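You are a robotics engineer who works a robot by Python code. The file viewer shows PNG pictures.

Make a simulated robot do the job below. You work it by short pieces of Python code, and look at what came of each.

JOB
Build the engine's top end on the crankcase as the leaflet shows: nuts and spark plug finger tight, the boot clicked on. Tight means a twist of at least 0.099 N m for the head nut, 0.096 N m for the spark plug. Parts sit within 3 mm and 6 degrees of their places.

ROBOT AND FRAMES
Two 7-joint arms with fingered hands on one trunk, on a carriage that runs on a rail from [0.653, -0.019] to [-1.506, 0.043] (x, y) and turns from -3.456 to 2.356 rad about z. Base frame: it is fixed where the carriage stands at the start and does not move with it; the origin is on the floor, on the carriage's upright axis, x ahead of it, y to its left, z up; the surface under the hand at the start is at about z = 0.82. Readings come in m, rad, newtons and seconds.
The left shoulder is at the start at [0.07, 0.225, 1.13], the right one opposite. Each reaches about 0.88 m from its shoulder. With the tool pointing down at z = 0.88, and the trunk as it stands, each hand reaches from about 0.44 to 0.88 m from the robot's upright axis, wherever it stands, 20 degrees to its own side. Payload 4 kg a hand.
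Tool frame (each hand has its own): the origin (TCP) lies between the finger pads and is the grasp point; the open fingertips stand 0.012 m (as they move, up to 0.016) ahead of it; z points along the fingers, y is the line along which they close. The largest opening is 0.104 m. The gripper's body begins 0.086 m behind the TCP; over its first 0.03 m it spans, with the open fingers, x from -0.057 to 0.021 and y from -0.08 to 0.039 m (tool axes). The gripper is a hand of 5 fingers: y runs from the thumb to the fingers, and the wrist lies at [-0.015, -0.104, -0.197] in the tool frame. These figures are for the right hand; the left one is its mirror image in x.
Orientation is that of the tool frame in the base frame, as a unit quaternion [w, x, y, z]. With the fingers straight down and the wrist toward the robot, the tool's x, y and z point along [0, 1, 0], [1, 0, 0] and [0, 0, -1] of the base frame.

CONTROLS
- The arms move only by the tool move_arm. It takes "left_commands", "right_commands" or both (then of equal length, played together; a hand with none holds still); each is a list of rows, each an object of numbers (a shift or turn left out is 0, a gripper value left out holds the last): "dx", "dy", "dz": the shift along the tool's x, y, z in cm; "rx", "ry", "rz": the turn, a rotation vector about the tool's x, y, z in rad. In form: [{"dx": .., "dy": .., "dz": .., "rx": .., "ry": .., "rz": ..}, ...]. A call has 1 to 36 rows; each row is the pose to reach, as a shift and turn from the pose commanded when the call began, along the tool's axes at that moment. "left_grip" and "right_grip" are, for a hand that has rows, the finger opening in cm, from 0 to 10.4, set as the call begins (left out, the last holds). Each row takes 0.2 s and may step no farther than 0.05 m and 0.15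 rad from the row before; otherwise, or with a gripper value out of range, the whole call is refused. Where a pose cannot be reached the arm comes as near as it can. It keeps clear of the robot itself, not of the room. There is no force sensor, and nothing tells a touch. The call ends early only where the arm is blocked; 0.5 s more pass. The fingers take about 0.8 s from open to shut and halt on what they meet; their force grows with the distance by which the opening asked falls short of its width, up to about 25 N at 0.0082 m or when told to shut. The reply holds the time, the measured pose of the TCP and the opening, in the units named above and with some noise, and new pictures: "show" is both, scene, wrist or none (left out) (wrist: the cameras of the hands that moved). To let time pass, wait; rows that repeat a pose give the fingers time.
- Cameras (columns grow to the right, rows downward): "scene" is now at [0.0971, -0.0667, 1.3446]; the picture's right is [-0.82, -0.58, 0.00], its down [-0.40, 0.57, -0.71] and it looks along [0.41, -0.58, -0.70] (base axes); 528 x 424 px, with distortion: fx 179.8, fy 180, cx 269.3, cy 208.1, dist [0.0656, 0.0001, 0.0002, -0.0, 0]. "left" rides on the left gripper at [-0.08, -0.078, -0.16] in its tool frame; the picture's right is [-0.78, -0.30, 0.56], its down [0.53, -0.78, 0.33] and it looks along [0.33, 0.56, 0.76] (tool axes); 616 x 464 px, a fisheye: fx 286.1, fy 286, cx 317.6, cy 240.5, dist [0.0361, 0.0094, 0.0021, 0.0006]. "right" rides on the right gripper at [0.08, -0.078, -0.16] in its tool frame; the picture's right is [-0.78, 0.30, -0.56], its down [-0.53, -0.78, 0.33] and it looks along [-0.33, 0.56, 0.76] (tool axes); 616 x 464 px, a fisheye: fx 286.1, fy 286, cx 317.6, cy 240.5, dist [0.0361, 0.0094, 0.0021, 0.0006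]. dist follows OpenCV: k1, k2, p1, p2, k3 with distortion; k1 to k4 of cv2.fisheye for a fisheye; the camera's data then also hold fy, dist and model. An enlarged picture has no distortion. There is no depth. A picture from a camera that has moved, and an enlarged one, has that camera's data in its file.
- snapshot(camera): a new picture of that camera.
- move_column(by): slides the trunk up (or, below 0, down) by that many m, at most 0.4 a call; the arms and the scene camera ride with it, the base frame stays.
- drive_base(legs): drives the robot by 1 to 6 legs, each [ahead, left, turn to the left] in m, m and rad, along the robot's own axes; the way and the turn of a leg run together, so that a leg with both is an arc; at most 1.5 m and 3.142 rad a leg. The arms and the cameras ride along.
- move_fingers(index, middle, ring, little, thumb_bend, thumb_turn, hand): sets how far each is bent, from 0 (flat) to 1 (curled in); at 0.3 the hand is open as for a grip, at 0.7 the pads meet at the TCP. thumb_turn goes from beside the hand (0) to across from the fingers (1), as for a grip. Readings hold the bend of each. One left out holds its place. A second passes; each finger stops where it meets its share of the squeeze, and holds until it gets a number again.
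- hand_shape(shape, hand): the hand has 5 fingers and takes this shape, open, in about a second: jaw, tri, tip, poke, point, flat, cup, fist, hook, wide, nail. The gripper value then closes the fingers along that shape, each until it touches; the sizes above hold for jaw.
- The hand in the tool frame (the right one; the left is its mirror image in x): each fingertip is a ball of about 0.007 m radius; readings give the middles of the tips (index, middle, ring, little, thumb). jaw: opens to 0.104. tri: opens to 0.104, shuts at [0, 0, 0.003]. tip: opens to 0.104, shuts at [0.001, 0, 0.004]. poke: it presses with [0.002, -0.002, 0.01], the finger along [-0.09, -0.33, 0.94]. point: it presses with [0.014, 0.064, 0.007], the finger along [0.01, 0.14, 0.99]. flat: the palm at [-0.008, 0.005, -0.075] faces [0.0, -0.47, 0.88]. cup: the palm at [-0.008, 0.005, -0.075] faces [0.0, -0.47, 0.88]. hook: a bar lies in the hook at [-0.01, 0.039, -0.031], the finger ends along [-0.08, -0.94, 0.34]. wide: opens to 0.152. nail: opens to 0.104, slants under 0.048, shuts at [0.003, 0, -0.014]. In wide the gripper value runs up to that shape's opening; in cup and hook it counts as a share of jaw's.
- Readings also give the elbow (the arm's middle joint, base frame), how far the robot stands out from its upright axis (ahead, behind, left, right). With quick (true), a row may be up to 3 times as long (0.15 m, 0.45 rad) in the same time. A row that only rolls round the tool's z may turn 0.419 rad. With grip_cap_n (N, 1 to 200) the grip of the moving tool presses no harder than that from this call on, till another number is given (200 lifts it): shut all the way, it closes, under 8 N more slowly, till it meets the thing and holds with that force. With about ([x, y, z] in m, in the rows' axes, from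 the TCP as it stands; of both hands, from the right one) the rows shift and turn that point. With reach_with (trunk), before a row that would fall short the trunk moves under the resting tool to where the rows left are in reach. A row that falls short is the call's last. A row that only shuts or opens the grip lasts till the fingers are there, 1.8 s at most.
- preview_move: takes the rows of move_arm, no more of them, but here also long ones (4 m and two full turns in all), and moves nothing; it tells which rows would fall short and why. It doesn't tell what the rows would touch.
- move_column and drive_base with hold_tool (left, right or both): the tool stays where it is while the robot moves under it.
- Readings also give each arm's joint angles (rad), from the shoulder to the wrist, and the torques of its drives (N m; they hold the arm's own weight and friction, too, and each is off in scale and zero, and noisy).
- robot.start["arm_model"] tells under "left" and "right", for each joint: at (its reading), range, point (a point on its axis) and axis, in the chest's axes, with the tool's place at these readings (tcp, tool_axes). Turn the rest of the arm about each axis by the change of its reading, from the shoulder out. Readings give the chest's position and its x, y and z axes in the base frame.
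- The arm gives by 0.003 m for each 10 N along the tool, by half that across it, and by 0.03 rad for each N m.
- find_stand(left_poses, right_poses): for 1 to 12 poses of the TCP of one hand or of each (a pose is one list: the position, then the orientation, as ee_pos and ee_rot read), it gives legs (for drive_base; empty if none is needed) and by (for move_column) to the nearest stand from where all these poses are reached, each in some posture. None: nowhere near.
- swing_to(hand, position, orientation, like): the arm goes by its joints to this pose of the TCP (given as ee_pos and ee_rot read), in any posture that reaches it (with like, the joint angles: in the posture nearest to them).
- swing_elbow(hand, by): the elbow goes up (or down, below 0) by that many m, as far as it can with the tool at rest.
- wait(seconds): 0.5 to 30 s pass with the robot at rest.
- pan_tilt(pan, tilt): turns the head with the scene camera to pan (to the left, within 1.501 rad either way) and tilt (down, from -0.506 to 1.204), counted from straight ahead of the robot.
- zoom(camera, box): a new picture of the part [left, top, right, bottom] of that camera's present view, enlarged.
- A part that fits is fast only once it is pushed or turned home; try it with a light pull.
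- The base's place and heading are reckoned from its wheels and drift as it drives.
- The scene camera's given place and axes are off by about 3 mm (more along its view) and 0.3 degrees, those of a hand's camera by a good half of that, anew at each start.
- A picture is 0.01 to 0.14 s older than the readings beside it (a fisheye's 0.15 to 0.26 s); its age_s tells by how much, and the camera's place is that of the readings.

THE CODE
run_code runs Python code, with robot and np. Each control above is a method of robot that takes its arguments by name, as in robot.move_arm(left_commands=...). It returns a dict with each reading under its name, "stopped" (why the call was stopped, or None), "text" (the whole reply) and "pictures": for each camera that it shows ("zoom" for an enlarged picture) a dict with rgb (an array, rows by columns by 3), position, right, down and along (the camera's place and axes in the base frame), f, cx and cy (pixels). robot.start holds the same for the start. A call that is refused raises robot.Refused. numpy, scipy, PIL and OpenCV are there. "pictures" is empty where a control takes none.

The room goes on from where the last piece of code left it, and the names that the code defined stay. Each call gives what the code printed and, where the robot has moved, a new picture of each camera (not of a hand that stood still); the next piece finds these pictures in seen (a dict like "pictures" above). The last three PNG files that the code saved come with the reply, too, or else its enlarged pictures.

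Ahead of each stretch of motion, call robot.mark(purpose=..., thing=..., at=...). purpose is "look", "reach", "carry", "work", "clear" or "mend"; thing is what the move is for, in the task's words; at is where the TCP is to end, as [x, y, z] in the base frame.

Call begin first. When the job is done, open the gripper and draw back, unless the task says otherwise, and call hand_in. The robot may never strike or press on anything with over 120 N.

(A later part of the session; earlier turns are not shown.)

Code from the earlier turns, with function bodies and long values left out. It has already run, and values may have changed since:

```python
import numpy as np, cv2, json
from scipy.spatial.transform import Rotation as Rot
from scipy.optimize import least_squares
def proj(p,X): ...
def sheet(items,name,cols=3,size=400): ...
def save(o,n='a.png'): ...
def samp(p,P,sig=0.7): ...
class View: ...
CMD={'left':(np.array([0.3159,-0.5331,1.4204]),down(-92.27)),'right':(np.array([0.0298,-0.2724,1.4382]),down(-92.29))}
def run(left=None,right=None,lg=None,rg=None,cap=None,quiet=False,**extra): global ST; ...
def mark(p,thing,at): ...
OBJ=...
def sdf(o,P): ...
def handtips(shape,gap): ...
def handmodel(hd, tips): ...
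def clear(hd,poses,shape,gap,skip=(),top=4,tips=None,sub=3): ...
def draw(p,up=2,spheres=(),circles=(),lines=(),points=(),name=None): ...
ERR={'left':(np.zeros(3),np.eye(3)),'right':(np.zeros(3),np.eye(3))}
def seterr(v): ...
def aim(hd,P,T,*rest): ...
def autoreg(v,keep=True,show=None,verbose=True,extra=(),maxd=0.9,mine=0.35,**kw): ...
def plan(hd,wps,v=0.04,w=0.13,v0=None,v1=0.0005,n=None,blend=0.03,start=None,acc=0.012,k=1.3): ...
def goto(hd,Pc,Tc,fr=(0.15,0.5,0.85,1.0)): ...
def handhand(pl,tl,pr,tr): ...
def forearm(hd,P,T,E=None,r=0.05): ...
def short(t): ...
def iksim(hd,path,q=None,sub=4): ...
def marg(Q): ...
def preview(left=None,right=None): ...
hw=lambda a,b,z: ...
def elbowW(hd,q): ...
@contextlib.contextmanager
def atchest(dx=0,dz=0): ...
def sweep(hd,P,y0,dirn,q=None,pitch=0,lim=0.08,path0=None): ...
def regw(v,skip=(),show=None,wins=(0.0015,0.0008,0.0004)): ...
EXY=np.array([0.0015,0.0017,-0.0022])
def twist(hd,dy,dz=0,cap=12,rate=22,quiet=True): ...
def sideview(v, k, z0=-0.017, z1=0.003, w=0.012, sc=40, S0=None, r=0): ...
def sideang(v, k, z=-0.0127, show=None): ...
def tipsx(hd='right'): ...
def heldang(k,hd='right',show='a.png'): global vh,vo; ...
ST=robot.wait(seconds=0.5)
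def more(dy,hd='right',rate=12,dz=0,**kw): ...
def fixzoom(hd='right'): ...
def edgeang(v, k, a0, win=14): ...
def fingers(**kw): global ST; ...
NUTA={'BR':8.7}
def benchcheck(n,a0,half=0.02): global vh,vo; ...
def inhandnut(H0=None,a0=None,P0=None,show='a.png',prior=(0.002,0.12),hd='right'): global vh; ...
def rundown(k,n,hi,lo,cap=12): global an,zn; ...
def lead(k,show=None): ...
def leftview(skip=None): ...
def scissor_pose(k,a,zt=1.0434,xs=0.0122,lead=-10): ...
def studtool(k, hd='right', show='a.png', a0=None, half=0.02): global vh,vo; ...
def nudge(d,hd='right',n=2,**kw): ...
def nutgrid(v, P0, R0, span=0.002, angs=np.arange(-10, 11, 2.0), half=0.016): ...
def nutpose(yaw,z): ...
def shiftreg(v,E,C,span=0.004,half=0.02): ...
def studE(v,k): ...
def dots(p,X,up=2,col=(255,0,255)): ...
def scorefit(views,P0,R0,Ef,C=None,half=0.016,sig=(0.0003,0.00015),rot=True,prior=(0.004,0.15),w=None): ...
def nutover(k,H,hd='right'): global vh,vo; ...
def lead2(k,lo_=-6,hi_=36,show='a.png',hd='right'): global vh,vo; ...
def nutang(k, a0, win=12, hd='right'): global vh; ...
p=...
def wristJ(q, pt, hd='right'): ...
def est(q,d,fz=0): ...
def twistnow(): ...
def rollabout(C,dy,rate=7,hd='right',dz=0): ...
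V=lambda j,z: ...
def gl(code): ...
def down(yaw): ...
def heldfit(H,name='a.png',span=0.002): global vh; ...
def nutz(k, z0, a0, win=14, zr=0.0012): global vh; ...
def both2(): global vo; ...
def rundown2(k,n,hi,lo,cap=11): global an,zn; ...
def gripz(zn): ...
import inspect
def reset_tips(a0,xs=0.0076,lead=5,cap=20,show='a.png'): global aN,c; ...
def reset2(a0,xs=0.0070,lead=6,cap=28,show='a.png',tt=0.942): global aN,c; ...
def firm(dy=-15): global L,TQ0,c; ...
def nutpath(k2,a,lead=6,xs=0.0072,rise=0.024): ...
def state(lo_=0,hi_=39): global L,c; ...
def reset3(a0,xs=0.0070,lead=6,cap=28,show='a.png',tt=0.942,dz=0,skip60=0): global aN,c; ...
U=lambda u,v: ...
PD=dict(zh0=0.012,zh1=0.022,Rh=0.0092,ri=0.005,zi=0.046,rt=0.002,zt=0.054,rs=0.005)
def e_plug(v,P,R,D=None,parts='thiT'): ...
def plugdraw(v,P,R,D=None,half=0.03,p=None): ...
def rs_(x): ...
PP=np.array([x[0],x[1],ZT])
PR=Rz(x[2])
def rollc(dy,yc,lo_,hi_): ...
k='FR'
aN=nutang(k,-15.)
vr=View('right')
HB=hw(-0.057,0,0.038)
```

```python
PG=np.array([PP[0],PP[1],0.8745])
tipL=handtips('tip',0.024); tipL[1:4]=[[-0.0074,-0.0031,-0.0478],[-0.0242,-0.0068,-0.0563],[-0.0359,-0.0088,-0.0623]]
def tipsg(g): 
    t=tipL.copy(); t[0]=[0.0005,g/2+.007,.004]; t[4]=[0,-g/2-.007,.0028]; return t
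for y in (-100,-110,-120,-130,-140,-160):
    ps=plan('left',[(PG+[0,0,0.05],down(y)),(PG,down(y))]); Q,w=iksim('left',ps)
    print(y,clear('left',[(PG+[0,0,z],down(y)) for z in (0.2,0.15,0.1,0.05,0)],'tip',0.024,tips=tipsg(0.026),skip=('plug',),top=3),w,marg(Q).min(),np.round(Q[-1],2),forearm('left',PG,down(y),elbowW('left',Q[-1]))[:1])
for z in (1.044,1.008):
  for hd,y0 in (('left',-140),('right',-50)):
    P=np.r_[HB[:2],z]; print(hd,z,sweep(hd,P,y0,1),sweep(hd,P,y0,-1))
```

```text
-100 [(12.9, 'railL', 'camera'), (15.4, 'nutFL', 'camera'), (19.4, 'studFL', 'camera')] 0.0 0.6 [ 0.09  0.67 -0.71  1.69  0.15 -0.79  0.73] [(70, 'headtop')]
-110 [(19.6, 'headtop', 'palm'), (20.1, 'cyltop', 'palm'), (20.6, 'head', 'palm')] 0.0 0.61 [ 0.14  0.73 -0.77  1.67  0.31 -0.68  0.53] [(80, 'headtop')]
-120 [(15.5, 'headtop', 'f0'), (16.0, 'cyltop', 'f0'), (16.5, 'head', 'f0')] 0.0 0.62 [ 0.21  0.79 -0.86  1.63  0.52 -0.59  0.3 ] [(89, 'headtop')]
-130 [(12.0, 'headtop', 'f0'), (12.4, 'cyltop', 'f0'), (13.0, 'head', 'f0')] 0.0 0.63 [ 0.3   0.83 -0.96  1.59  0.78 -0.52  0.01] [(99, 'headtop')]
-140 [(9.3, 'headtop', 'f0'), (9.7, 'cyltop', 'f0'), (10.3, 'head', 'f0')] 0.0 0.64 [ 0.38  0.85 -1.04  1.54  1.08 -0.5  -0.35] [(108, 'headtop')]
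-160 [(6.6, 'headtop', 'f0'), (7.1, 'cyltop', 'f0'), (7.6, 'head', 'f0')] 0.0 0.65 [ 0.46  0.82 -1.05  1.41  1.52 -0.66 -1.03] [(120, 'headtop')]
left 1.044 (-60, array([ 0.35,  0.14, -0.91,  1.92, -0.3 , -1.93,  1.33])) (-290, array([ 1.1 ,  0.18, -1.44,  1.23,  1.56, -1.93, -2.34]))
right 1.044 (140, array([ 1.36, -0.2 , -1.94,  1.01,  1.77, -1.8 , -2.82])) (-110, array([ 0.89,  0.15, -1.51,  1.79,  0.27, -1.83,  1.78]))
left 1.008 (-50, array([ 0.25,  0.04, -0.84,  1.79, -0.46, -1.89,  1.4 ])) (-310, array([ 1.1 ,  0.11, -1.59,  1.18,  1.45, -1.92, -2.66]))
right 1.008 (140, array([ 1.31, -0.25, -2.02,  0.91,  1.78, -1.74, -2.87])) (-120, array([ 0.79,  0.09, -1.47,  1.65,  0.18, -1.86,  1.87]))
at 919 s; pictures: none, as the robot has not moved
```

```python
yR=-18; TR=down(yR); PRo=np.array([0.215,-0.45,1.10])-TR@np.array([0.08,-0.078,-0.16]); print(PRo)
P_,T_=CMD['right']; tp=np.array(ST['right_fingertips'])
psR=plan('right',[(P_+[0,0,0.035],T_,0.015),(np.array([0.34,-0.50,1.06]),down(-32),0.05),(PRo,TR)],v=0.035,v0=0.005,acc=0.008)
yL=-115; PA=PG+[0,0,0.027]
psL=plan('left',[aim('left',PA+[0.012,0,0.03],down(yL),0.03),aim('left',PA,down(yL))],v=0.03,n=len(psR))
print(len(psR),len(psL),clear('right',[(P+EXY,T) for P,T in psR],'tip',0.024,tips=tp),clear('left',psL,'tip',0.026,tips=tipsg(0.026)),clear('left',psL[:4],'tip',0.1,tips=tipsg(0.104)))
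print(short(preview(left=psL,right=psR)))
Q,w=iksim('right',psR); print(w,marg(Q),forearm('right',PRo,TR,elbowW('right',Q[-1])))
for y in (-70,-90,-120,-180,-240,-270,-285): print(y,handhand((np.r_[HB[:2],1.044],down(y)),tipsg(0.026),(PRo,TR),tp),clear('left',[(np.r_[HB[:2],1.044],down(y))],'tip',0,tips=tipsg(0.009),top=3))
```

```text
[ 0.2645 -0.5502  0.94  ]
14 14 [(7.4, 'nutFR', 'f0'), (8.1, 'bridge', 'f0'), (10.1, 'studFR', 'f0'), (12.2, 'railR', 'f0')] [(10.9, 'plug', 'f0'), (17.3, 'headtop', 'f0'), (18.3, 'head', 'f0'), (20.6, 'cyltop', 'f0')] [(52.8, 'headtop', 'f0'), (53.5, 'cyltop', 'f0'), (53.9, 'head', 'f0'), (55.7, 'cylinder', 'f0')]
every row is in reach
0.0 [1.67 0.8  0.68 0.53 1.01 0.91 2.  ] [(164, 'leaflet2'), (218, 'backwall'), (248, 'boss')]
-70 (np.float64(104.2), 'camera', 'camera') [(10.6, 'railR', 'f0'), (13.0, 'nutBR', 'f0'), (16.0, 'studBR', 'f0')]
-90 (np.float64(129.5), 'camera', 'camera') [(13.9, 'railR', 'f0'), (16.6, 'nutBR', 'f0'), (17.8, 'nutFR', 'thumb')]
-120 (np.float64(122.4), 'f0', 'palm') [(10.0, 'railR', 'thumb'), (13.6, 'nutFR', 'thumb'), (17.0, 'studFR', 'thumb')]
-180 (np.float64(117.5), 'f2', 'palm') [(6.2, 'railR', 'thumb'), (16.4, 'bridge', 'thumb'), (16.5, 'cam', 'thumb')]
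-240 (np.float64(121.9), 'f3', 'palm') [(9.6, 'railR', 'thumb'), (12.4, 'nutBR', 'thumb'), (15.7, 'studBR', 'thumb')]
-270 (np.float64(132.3), 'palm', 'camera') [(13.5, 'railR', 'f0'), (15.7, 'nutFR', 'f0'), (16.0, 'nutBR', 'thumb')]
-285 (np.float64(128.8), 'thumb', 'f0') [(11.0, 'railR', 'f0'), (13.1, 'nutFR', 'f0'), (15.9, 'studFR', 'f0')]
at 919 s; pictures: scene
```

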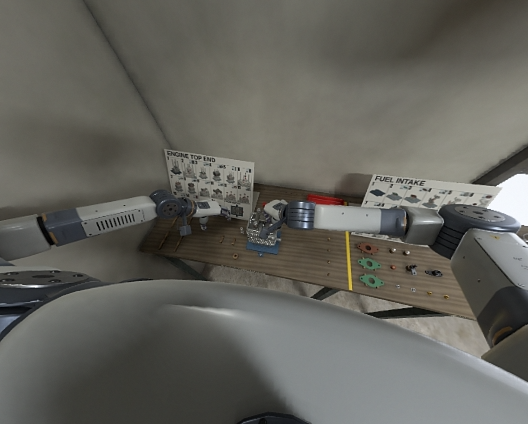

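```python
PRo=np.array([0.238,-0.45,1.10])-TR@np.array([0.08,-0.078,-0.16])
psR=plan('right',[(P_+[0,0,0.035],T_,0.015),(np.array([0.345,-0.50,1.06]),down(-32),0.05),(PRo,TR)],v=0.035,v0=0.005,acc=0.008)
psL=plan('left',[aim('left',PA+[0.012,0,0.03],down(yL),0.03),aim('left',PA,down(yL))],v=0.03,n=len(psR))
print(clear('right',[(P+EXY,T) for P,T in psR[4:]],'tip',0.024,tips=tp))
mark('reach','spark plug',PG)
ST=robot.hand_shape(shape='tip',hand='left')
run(left=psL,right=psR,lg=2.6,cap=200)
vl=View('left'); vr=View('right')
for v in (vr,vl): autoreg(v,keep=False,win=.004,mine=.3)
seterr(vl)
sheet([plugdraw(vl,PP,PR,half=0.04),draw(vr.look(HB+[0,0,0.015],0.04),2,circles=[(HB,0.0052)])],'a.png',2,800)
```

```text
[(49.8, 'nutBR', 'f0'), (52.6, 'studBR', 'f0'), (53.9, 'railR', 'f0'), (63.0, 'cam', 'f0')]
t 922.8
left at [ 0.604  -0.482   0.9022] err mm [ 0.  -0.6  0.4] rot mrad [ 2.4  1.9 -3.2] gap 0.0244 q [0.18, 0.803, -0.799, 1.738, 0.433, -0.695, 0.438] elbow [0.8555, -0.1542, 1.1987] chest z 1.44
right at [ 0.2877 -0.5491  0.935 ] err mm [ 0.2  1.1 -5. ] rot mrad [ 1.6  1.2 -6.8] gap 0.0279 q [1.087, 0.564, -1.752, 1.292, 1.805, -0.517, -0.845] elbow [-0.0018, -0.3285, 1.2967] chest z 1.44
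  > left joints allow a turn about the tool's z of: [3.491, -2.443]
  > right joints allow a turn about the tool's z of: [0.0, -1.396]
right reg [ 0.6   1.87  2.31  0.48 -0.71 -0.21] {'scF': 0.3, 'hold': 0.09}
left reg [ 0.57  0.11 -0.65  0.06 -0.14 -0.52] {'scF': 0.23, 'hold': 0.06}
left true [ 0.6045 -0.4808  0.903 ] err mm [0.56 0.64 1.24] rot [ 2.5 -1.1 -2.4]
at 923 s; pictures: scene, right, left, a.png
```

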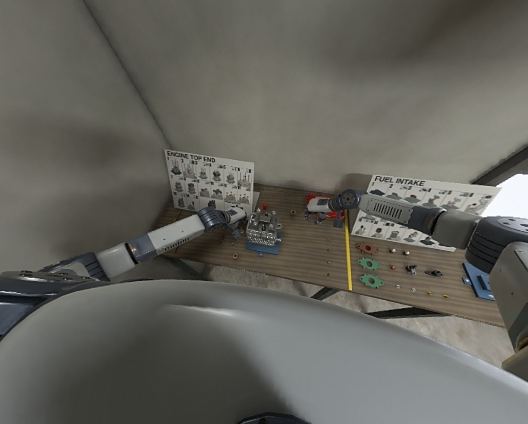

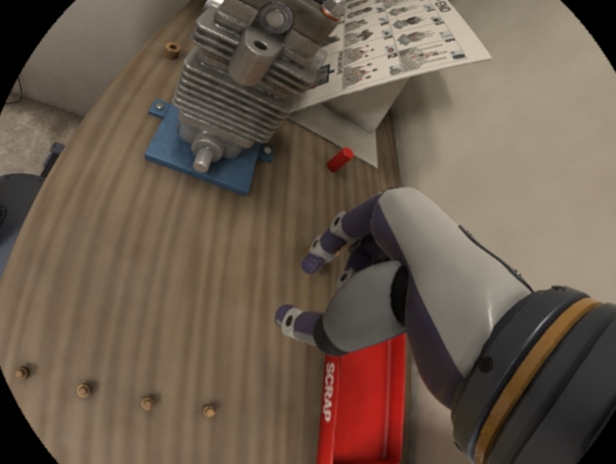

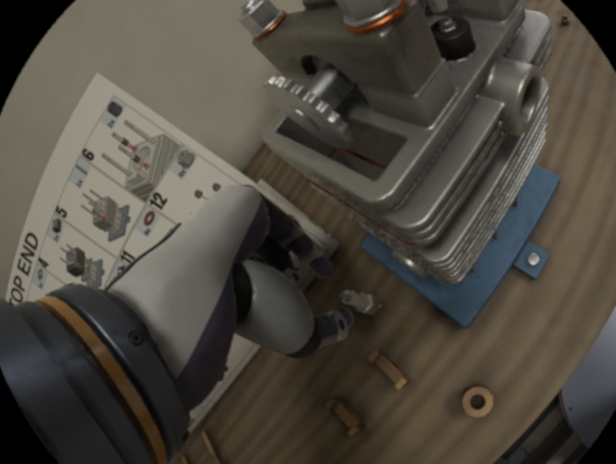

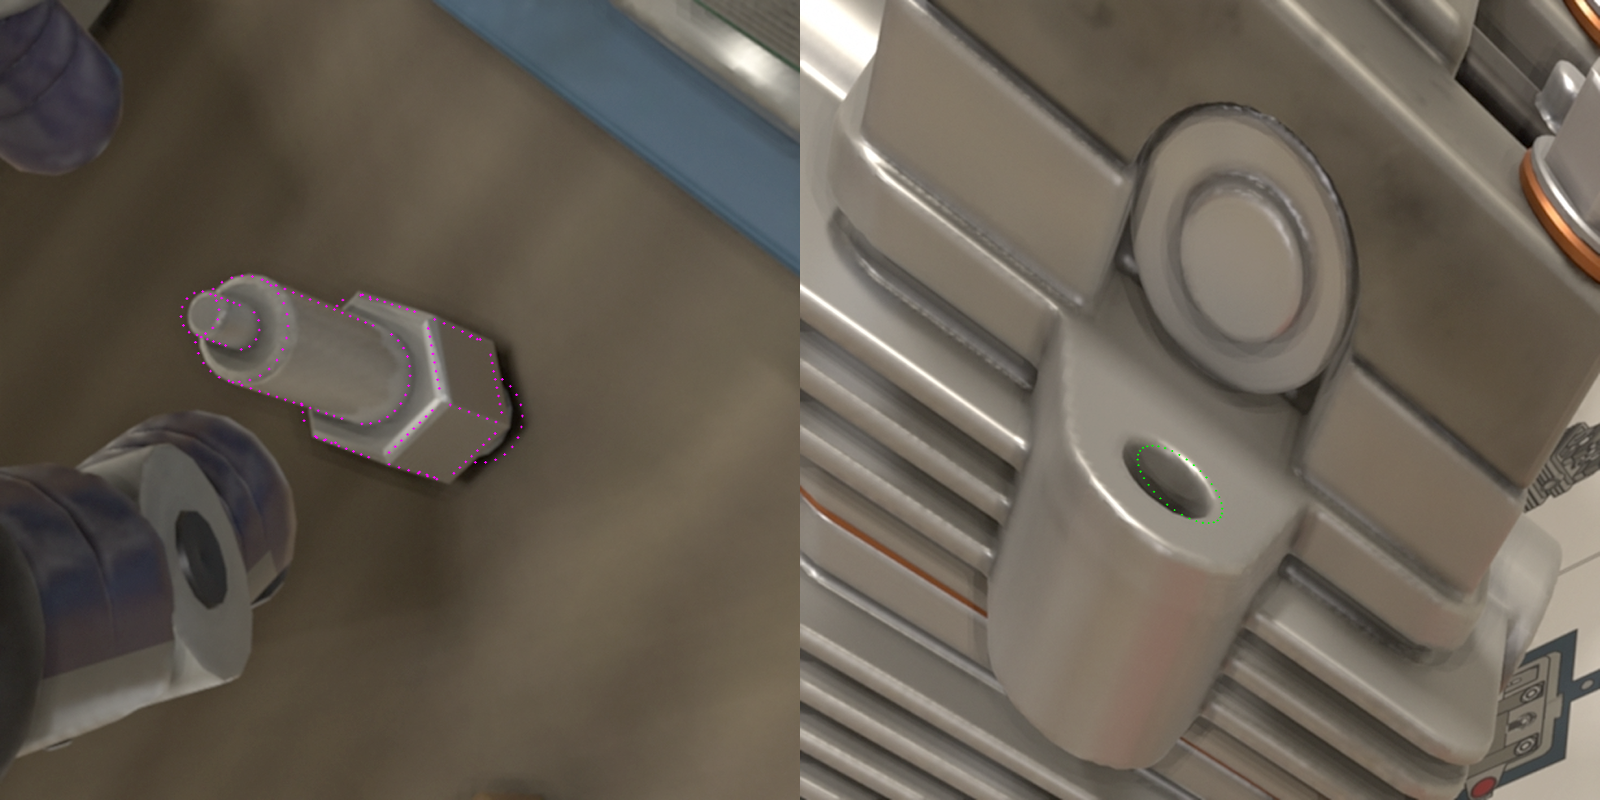

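```python
print(tipsx('left'))
Pc,Tc=CMD['right']; cam=Pc+Tc@np.array([0.08,-0.078,-0.16]); ax=np.array([0,-1,0.]); Rt=Rot.from_rotvec(ax*np.radians(14)).as_matrix(); T2=Rt@Tc; P2=cam+[0,0,0.012]-T2@np.array([0.08,-0.078,-0.16]); print(P2,T2[:,2])
psR=plan('right',[(P2,T2)],v=0.02,n=6)
print(clear('right',psR,'tip',0.024,tips=tp),[handhand((np.r_[HB[:2],z],down(y)),tipsg(0.026),(P2,T2),tp)[0] for y in (-70,-90,-180,-270,-285) for z in (1.044,1.008)])
TL_=down(yL); Pg=PG-TL_@np.array([-0.0003,-0.0007,0])
psL=goto('left',*aim('left',Pg,TL_),fr=(0.12,0.4,0.7,0.9,0.98,1))
run(left=psL,right=psR)
vl=View('left'); autoreg(vl,keep=False,win=.004,mine=.3); Pt,Tt=seterr(vl); print('plug in tool',np.round(Tt.T@(PP+[0,0,PD['zi']]-Pt)*1000,1))
save(plugdraw(vl,PP,PR,half=0.035),'a.png')
```

```text
[[0.0, 18.5, 3.6], [-0.1, -20.9, 2.6]]
[ 0.3247 -0.5502  0.9687] [ 0.2419  0.     -0.9703]
[(88.2, 'head', 'f0'), (93.4, 'cylinder', 'f0'), (94.6, 'boss', 'f0'), (97.6, 'headtop', 'f0')] [np.float64(81.0), np.float64(59.1), np.float64(87.6), np.float64(81.2), np.float64(74.9), np.float64(64.3), np.float64(92.1), np.float64(68.5), np.float64(90.0), np.float64(65.7)]
t 924.5
left at [ 0.6035 -0.4827  0.8757] err mm [-0.2 -0.1  2.4] rot mrad [4.9 0.4 2.7] gap 0.0244 q [0.173, 0.757, -0.81, 1.649, 0.407, -0.637, 0.428] elbow [0.8433, -0.1546, 1.1901] chest z 1.4387
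right at [ 0.3255 -0.5514  0.9641] err mm [ 0.8 -1.2 -4.6] rot mrad [0.3 4.5 3.8] gap 0.0279 q [0.962, 0.578, -1.536, 1.279, 2.07, -0.562, -1.147] elbow [-0.0055, -0.3085, 1.2712] chest z 1.4387
  > left joints allow a turn about the tool's z of: [0.524, -2.269]
  > right joints allow a turn about the tool's z of: [0.175, -2.094]
left reg [ 0.05 -0.09 -1.13  0.   -0.03 -0.35] {'scF': 0.16, 'hold': 0.05}
left true [ 0.6037 -0.482   0.8745] err mm [0.03 0.51 1.26] rot [ 2.9 -0.8  2.4]
plug in tool [ 0.1 -1.  -1.5]
at 924 s; pictures: scene, right, left, a.png
```

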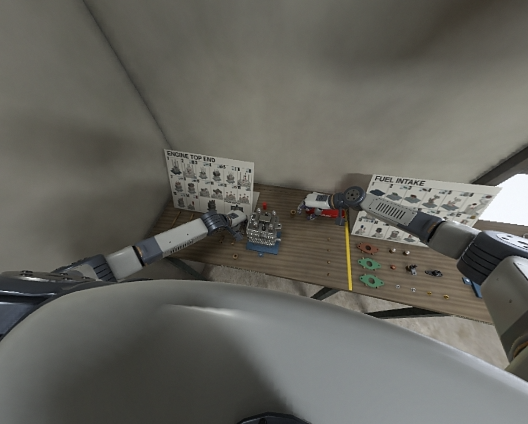

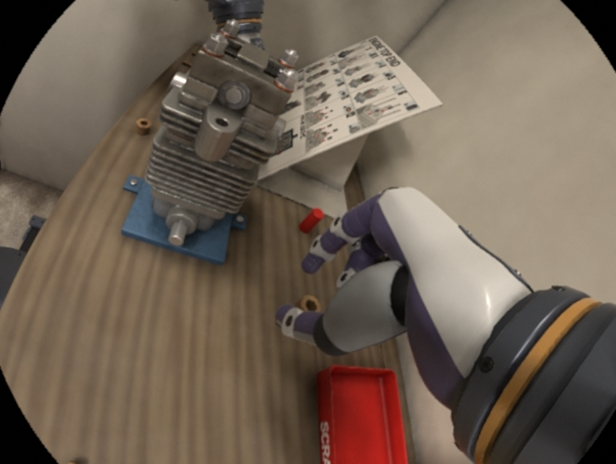

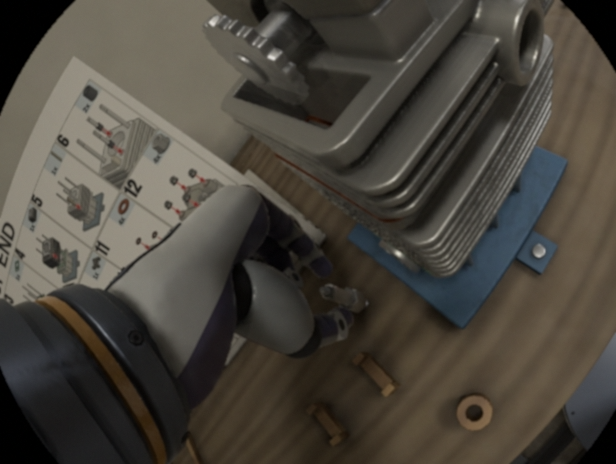

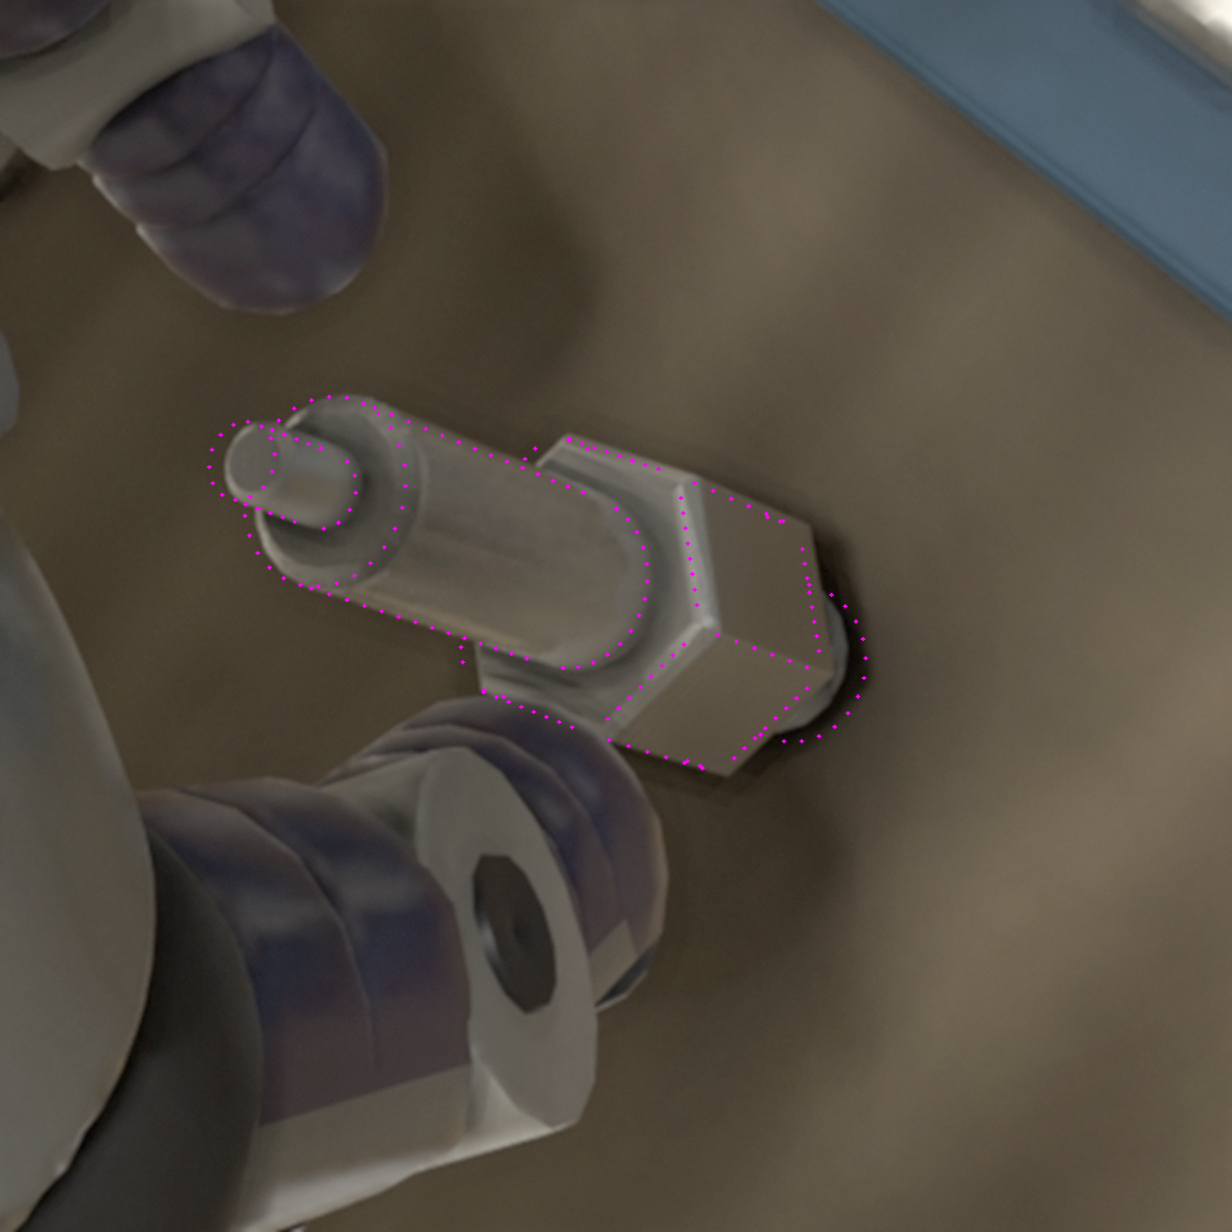

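```python
P_,T_=CMD['left']; P1=P_+[0,0,-0.002]
run(left=[(P1,T_),(P1,T_)],lg=0,cap=8); print(tipsx('left'),ST['left_bend'])
vl=View('left'); autoreg(vl,keep=False,win=.004,mine=.3); Pt,Tt=seterr(vl); print('plug in tool',np.round(Tt.T@(PP+[0,0,PD['zi']]-Pt)*1000,1))
save(plugdraw(vl,PP,PR,half=0.035),'a.png')
```

```text
t 925.3
left at [ 0.6035 -0.4825  0.8729] err mm [-0.2  0.1  1.6] rot mrad [2.9 0.8 2.7] gap 0.0016 q [0.173, 0.754, -0.812, 1.644, 0.407, -0.634, 0.426] elbow [0.8435, -0.1565, 1.1888] chest z 1.4388
  > left joints allow a turn about the tool's z of: [0.524, -2.269]
[[-0.8, 8.4, 4.9], [-0.1, -13.1, 3.3]] [0.65, 0.93, 0.95, 0.96, 0.67, 1.0]
left reg [ 0.03 -0.52 -1.41 -0.09 -0.04 -0.14] {'scF': 0.1, 'hold': 0.04}
left true [ 0.6034 -0.482   0.8728] err mm [-0.32  0.54  1.52] rot [ 1.1 -2.1  1.1]
plug in tool [ 0.5 -1.2 -3.2]
at 925 s; pictures: scene, left, a.png
```

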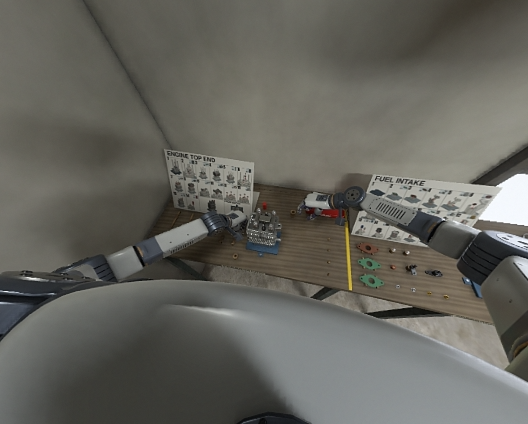

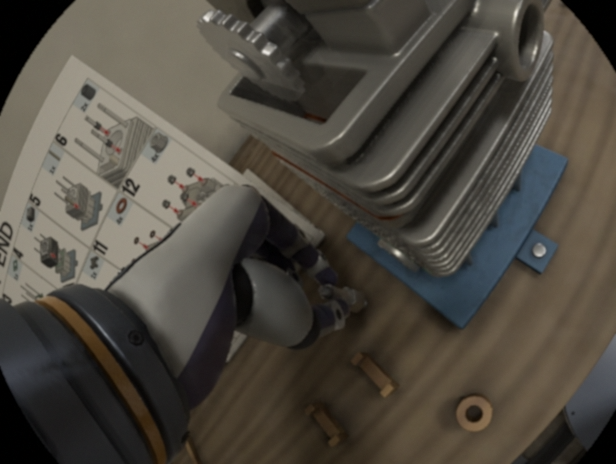

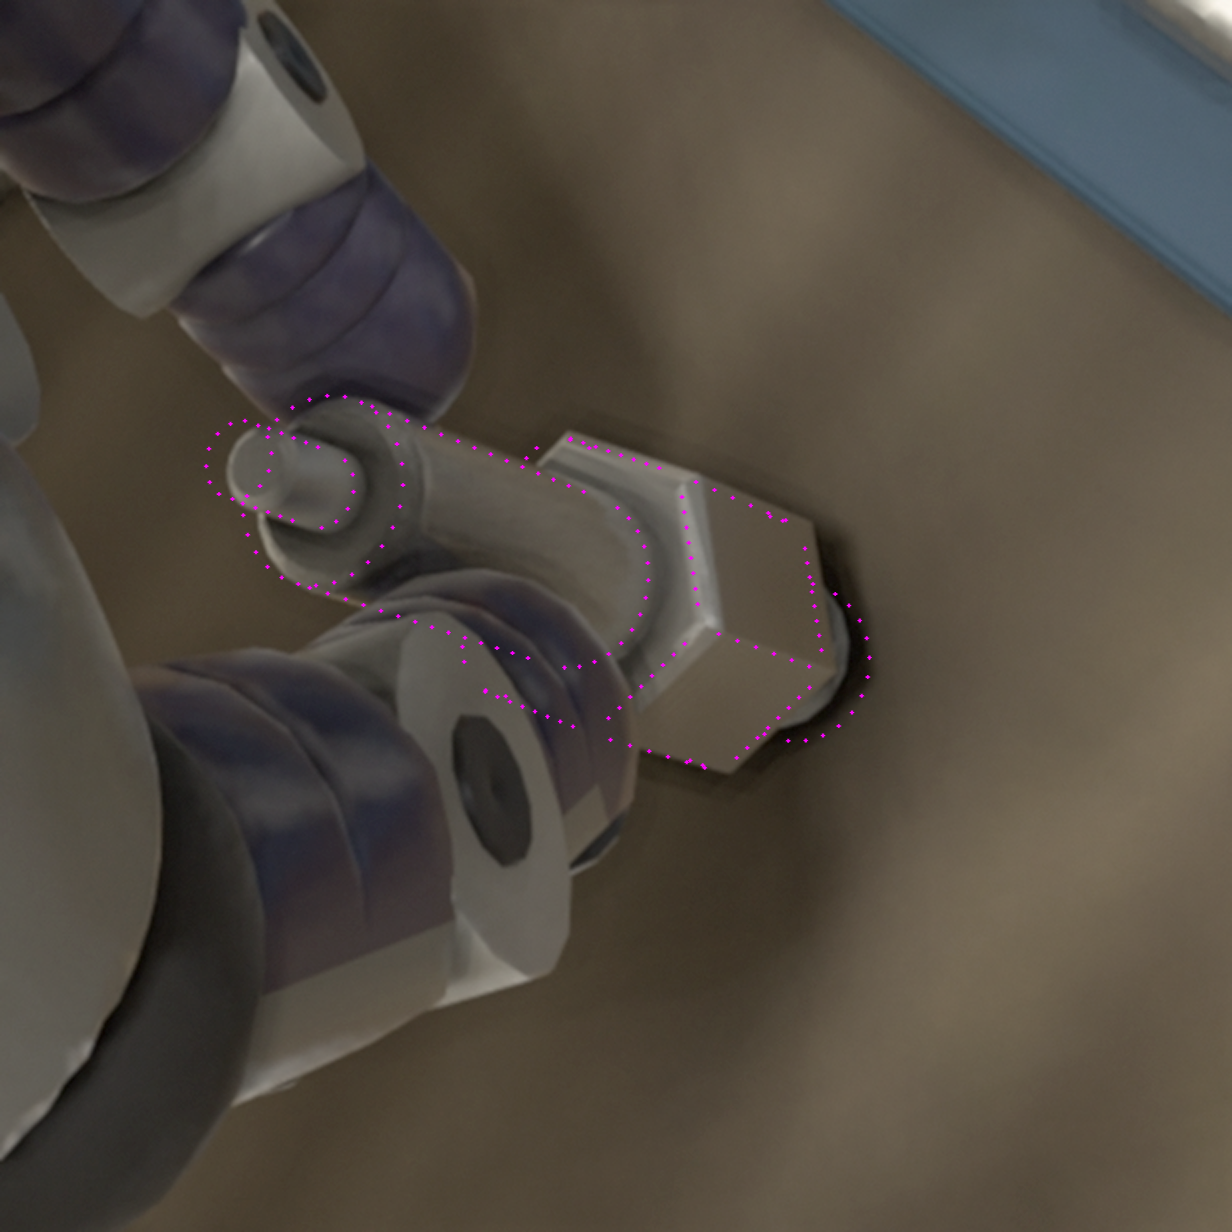

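```python
mark('carry','spark plug',np.r_[HB[:2],1.048])
P_,T_=CMD['left']; run(left=[(P_+[0,0,z],T_) for z in (0.002,0.007,0.012)]); print(tipsx('left'),ST['left_bend'])
vl=View('left'); autoreg(vl,keep=False,win=.004,mine=.3); Pt,Tt=seterr(vl)
def pfit(views,P,R,D=None,free=(),wins=(0.0012,0.0006,0.0003),prior=(0.002,0.05,0.3),parts='thiT',occ=True,pics=None,verbose=True,psig=0.001,Ef=None,cen=0.03,half=0.036):
    # edge fit of a plug-like model: pose (about its middle) and any free sizes
    Ef=Ef or e_plug; D=dict(D or PD); D0=dict(D); pics=pics or [v.look(P+R@np.array([0,0,cen]),half) for v in views]; C=np.array([0,0,cen]); P0,R0_=P.copy(),R.copy(); x=np.zeros(6+len(free))
    pr=np.r_[np.broadcast_to(prior[0],3),np.broadcast_to(prior[1],2),prior[2],[psig]*len(free)]
    def pose(x):
        Rn=R0_@Rot.from_rotvec([x[3],x[4],0]).as_matrix()@Rot.from_rotvec([0,0,x[5]]).as_matrix(); Dn=dict(D0); Dn.update({f:D0[f]+x[6+i] for i,f in enumerate(free)}); return P0+R0_@C+x[:3]-Rn@C,Rn,Dn
    for wn in wins:
        P,R,D=pose(x); cons=[]; base=[]
        for vi,(v,p) in enumerate(zip(views,pics)):
            E,ok=Ef(v,P,R,D,parts); Xm=np.array([e[0] for e in E]); Tm=np.array([e[1] for e in E]); J=[]
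            for f in free:
                D2=dict(D); D2[f]+=1e-4; J.append((np.array([e[0] for e in Ef(v,P,R,D2,parts)[0]])-Xm)/1e-4)
            J=np.array(J).reshape(len(free),len(Xm),3)
            for i in np.where(ok)[0]:
                X=P+R@Xm[i]; Tn=R@Tm[i]; d=X-v.o; Dd=np.linalg.norm(d); nn=np.cross(d,Tn); s_=np.linalg.norm(nn)/Dd; nn/=np.linalg.norm(nn)
                if s_<0.25: continue
                uv=proj(p,X[None])[0]
                if uv.min()<8 or uv.max()>p['rgb'].shape[0]-8: continue
                ss=np.linspace(-wn*1.3,wn*1.3,41); Im=np.mean([samp(p,X+ss[:,None]*nn+o*Tn,1.0) for o in(-0.0003,0,0.0003)],0)
                if occ and (Im[:,2]>Im[:,1]*1.04+1).mean()>0.45: continue
                G=np.linalg.norm(np.gradient(Im,axis=0),axis=-1)/np.sqrt(Im.mean(-1)+30)/(ss[1]-ss[0])*Dd/1500; kk=np.clip((G*np.exp(-(ss/wn)**2/2)).argmax(),1,39)
                if G[kk]<0.2: continue
                Y=X+ss[kk]*nn; m=np.cross(Y-v.o,Tn); m/=np.linalg.norm(m); cons.append((Xm[i],J[:,i],m,m@v.o,0.0001/min(1,G[kk])**.5,vi))
        Xm=np.array([c[0] for c in cons]); J=np.array([c[1] for c in cons]).reshape(len(cons),len(free),3); M=np.array([c[2] for c in cons]); o_=np.array([c[3] for c in cons]); sg=np.array([c[4] for c in cons]); vi_=np.array([c[5] for c in cons]); xf=x[6:].copy()
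        def res(x,raw=False):
            Pn,Rn,_=pose(x); e=((Pn+(Xm+np.einsum('ijk,j->ik',J,x[6:]-xf))@Rn.T)*M).sum(1)-o_
            return e if raw else np.r_[e/sg,3*x/pr]
        x=least_squares(res,x,loss='cauchy',f_scale=max(1.5,wn/0.0003),x_scale=np.r_[[1e-3]*3,[1e-2]*3,[1e-3]*len(free)]).x
    P,R,D=pose(x); e=res(x,True)
    if verbose: print('fit',[(v.cam,int((vi_==j).sum()),round(float(np.median(abs(e[vi_==j])))*1000,3)) for j,v in enumerate(views)],'foot',P.round(4),'axis',R[:,2].round(3),'angle',round(np.degrees(np.arctan2(R[1,0],R[0,0]))%60,1),{f:round(D[f]*1000,2) for f in free})
    return P,R,D,pics
PD.update(zh0=0.0128,zh1=0.029,zi=0.0558,zt=0.0635,rs=0.0046)
Pq,Rq,Dq,pics=pfit([vl],PP+[0,0,0.012],PR,wins=(0.002,0.0012,0.0006,0.0003))
print('insulator top in tool',np.round(Tt.T@(Pq+Rq[:,2]*PD['zi']-Pt)*1000,1),'axis in tool',np.round(Tt.T@Rq[:,2],3))
save(plugdraw(vl,Pq,Rq,p=pics[0]),'a.png')
```

```text
t 926.4
left at [ 0.6042 -0.483   0.8848] err mm [ 0.5 -0.4  1.5] rot mrad [2.9 0.8 2.7] gap 0.0063 q [0.173, 0.773, -0.803, 1.682, 0.414, -0.66, 0.433] elbow [0.8456, -0.1571, 1.1903] chest z 1.4387
  > left joints allow a turn about the tool's z of: [3.316, -2.269]
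[[-1.5, 8.0, 4.2], [0.2, -11.6, 3.1]] [0.69, 0.99, 1.0, 1.0, 0.66, 1.0]
left reg [ 0.19 -1.1  -0.88 -0.17 -0.06 -0.28] {'scF': 0.12, 'hold': 0.05}
left true [ 0.6034 -0.4818  0.8834] err mm [-0.33  0.72  0.17] rot [ 3.2 -0.6  1.7]
fit [('left', 171, 0.062)] foot [ 0.6024 -0.4775  0.8369] axis [0.001 0.022 1.   ] angle 16.1 {}
insulator top in tool [-3.2 -4.7 -9.3] axis in tool [-0.01  -0.021 -1.   ]
at 926 s; pictures: scene, left, a.png
```

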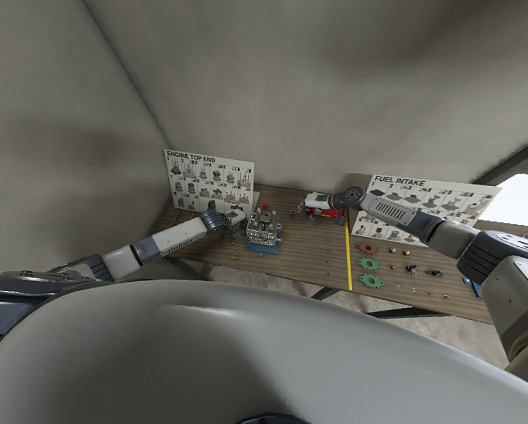

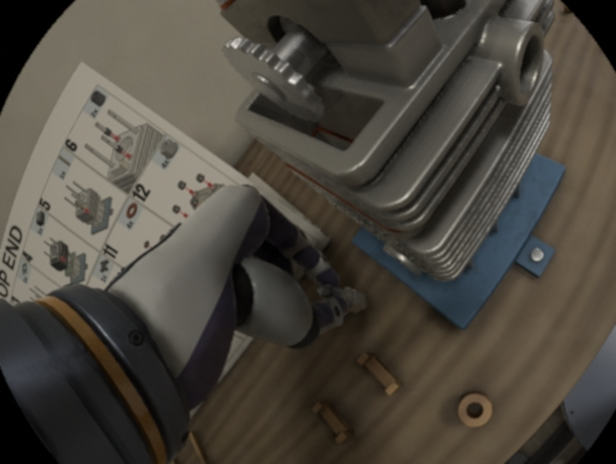

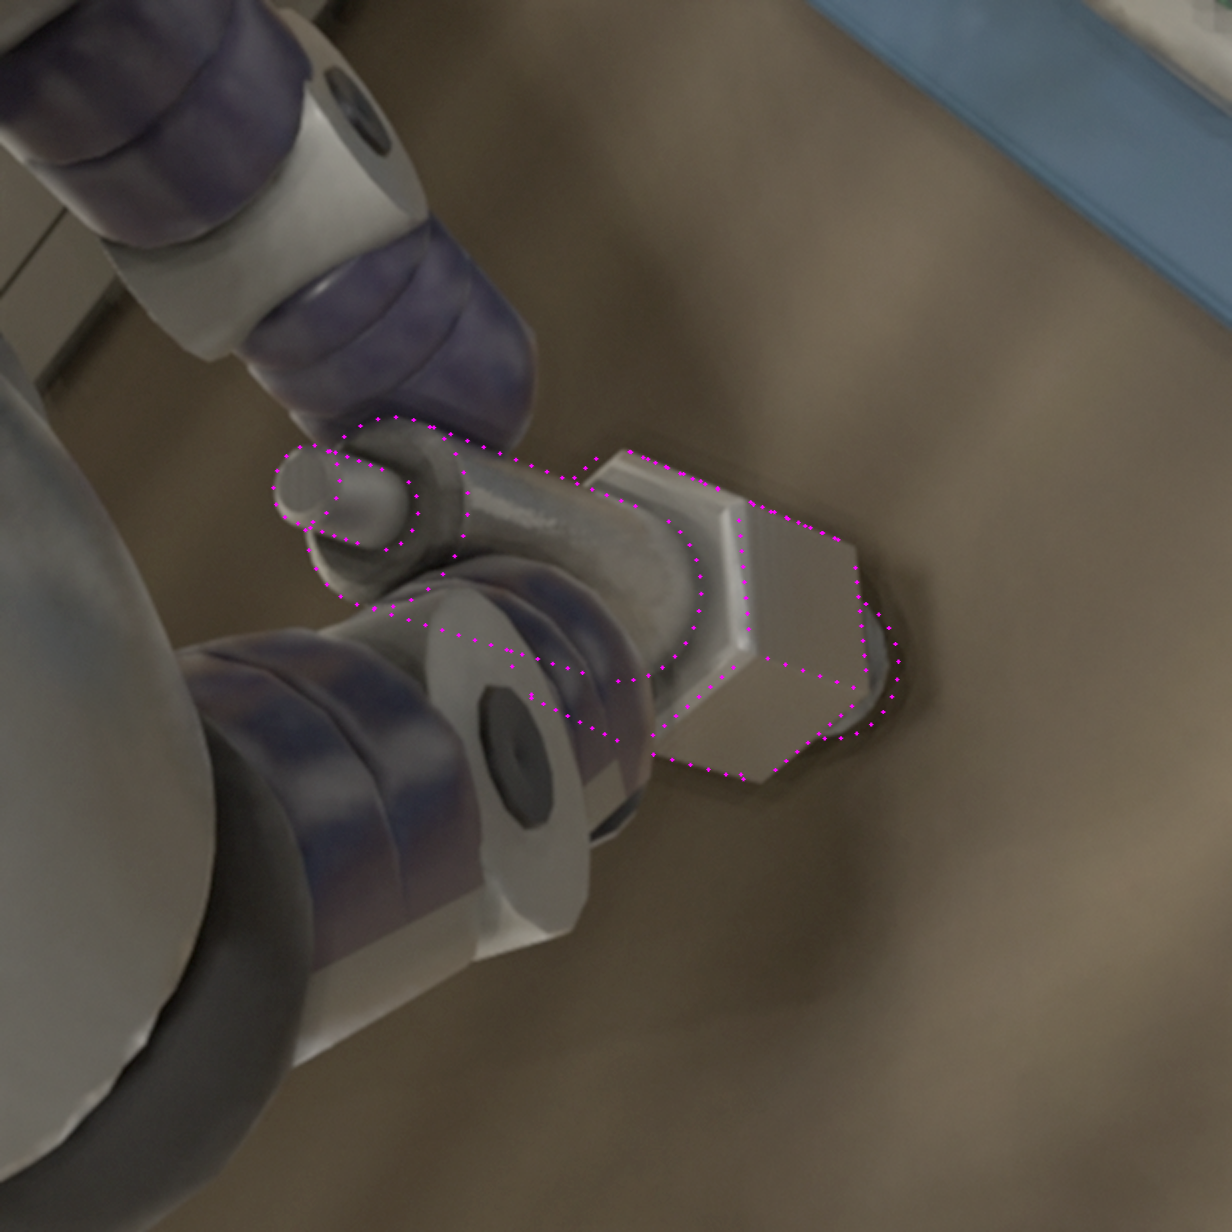

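```python
P_,T_=CMD['left']; yI=-75; TI=down(yI); PI=np.r_[HB[:2],1.056]-TI@np.array([-0.0005,-0.0017,0])
psL=plan('left',[(np.r_[P_[:2]+[0.004,0],1.125],down(-105),0.05),(np.r_[PI[:2],1.125],down(-78),0.035),aim('left',PI,TI)],v=0.027,v0=0.006,acc=0.005)
Q,w=iksim('left',psL); print(len(psL),w,marg(Q),short(preview(left=psL)))
print(clear('left',psL,'tip',0,tips=tipsg(0.006),skip=('plug',)))
feet=np.array([P+[0,0,-z] for P,T in psL for z in (0.054,0.04,0.03)]); print(sorted((round(float(sdf(o,feet).min())*1000-9,1),n) for n,o in OBJ.items() if n not in('plug','table'))[:4])
print(min(handhand(p,tipsg(0.006),CMD['right'],tp)[0] for p in psL))
```

```text
22 0.0 [1.32 0.68 1.55 0.23 2.29 0.06 1.73] every row is in reach
[(16.2, 'nutBR', 'f0'), (17.4, 'headtop', 'f0'), (18.4, 'head', 'f0'), (18.9, 'studBR', 'f0')]
[(-0.7, 'boss'), (7.1, 'headtop'), (7.6, 'railR'), (9.7, 'cam')]
94.9
at 926 s; pictures: scene
```

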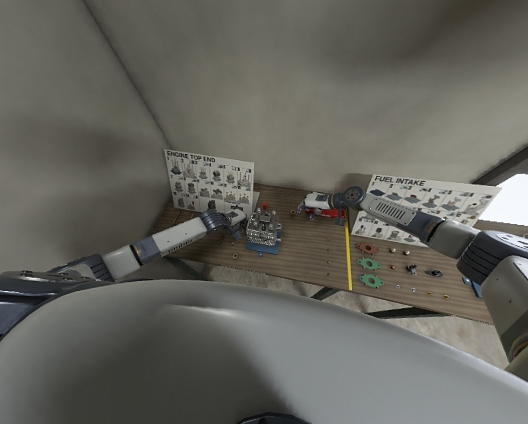

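```python
yI=-80; TI=down(yI); PI=np.r_[HB[:2],1.056]-TI@np.array([-0.0005,-0.0017,0])
psL=plan('left',[(np.r_[P_[:2]+[0.004,0],1.12],down(-113),0.045),(np.r_[PI[:2],1.12],down(-100),0.03),aim('left',PI,TI)],v=0.027,v0=0.006,acc=0.005)
Q,w=iksim('left',psL); print(len(psL),w,marg(Q))
feet=np.array([P+[0,0,-z] for P,T in psL for z in (0.054,0.04,0.03)]); fc=sorted((round(float(sdf(o,feet).min())*1000-9,1),n) for n,o in OBJ.items() if n not in('plug','table','boss'))[:4]; print(fc)
if fc[0][0]>5 and marg(Q).min()>0.1:
    run(left=psL); print(tipsx('left'))
    vl=View('left'); vr=View('right')
    sheet([draw(vl.look(HB+[0,0,0.03],0.045),2),draw(vr.look(HB+[0,0,0.03],0.045),2)],'a.png',2,800)
```

```text
22 0.0 [1.33 0.72 1.56 0.25 2.18 0.23 1.8 ]
[(7.2, 'headtop'), (7.7, 'railR'), (9.8, 'cam'), (11.1, 'pedBR')]
t 931.3
left at [ 0.4296 -0.465   1.058 ] err mm [-0.  -0.1  2.2] rot mrad [-0.6 -2.9  1.4] gap 0.0068 q [0.449, 0.318, -1.005, 2.04, -0.059, -1.78, 1.196] elbow [0.7067, -0.245, 1.1455] chest z 1.4387
  > left joints allow a turn about the tool's z of: [4.538, -0.524]
[[-1.5, 8.0, 4.2], [-0.2, -11.4, 1.8]]
at 931 s; pictures: scene, left, a.png
```

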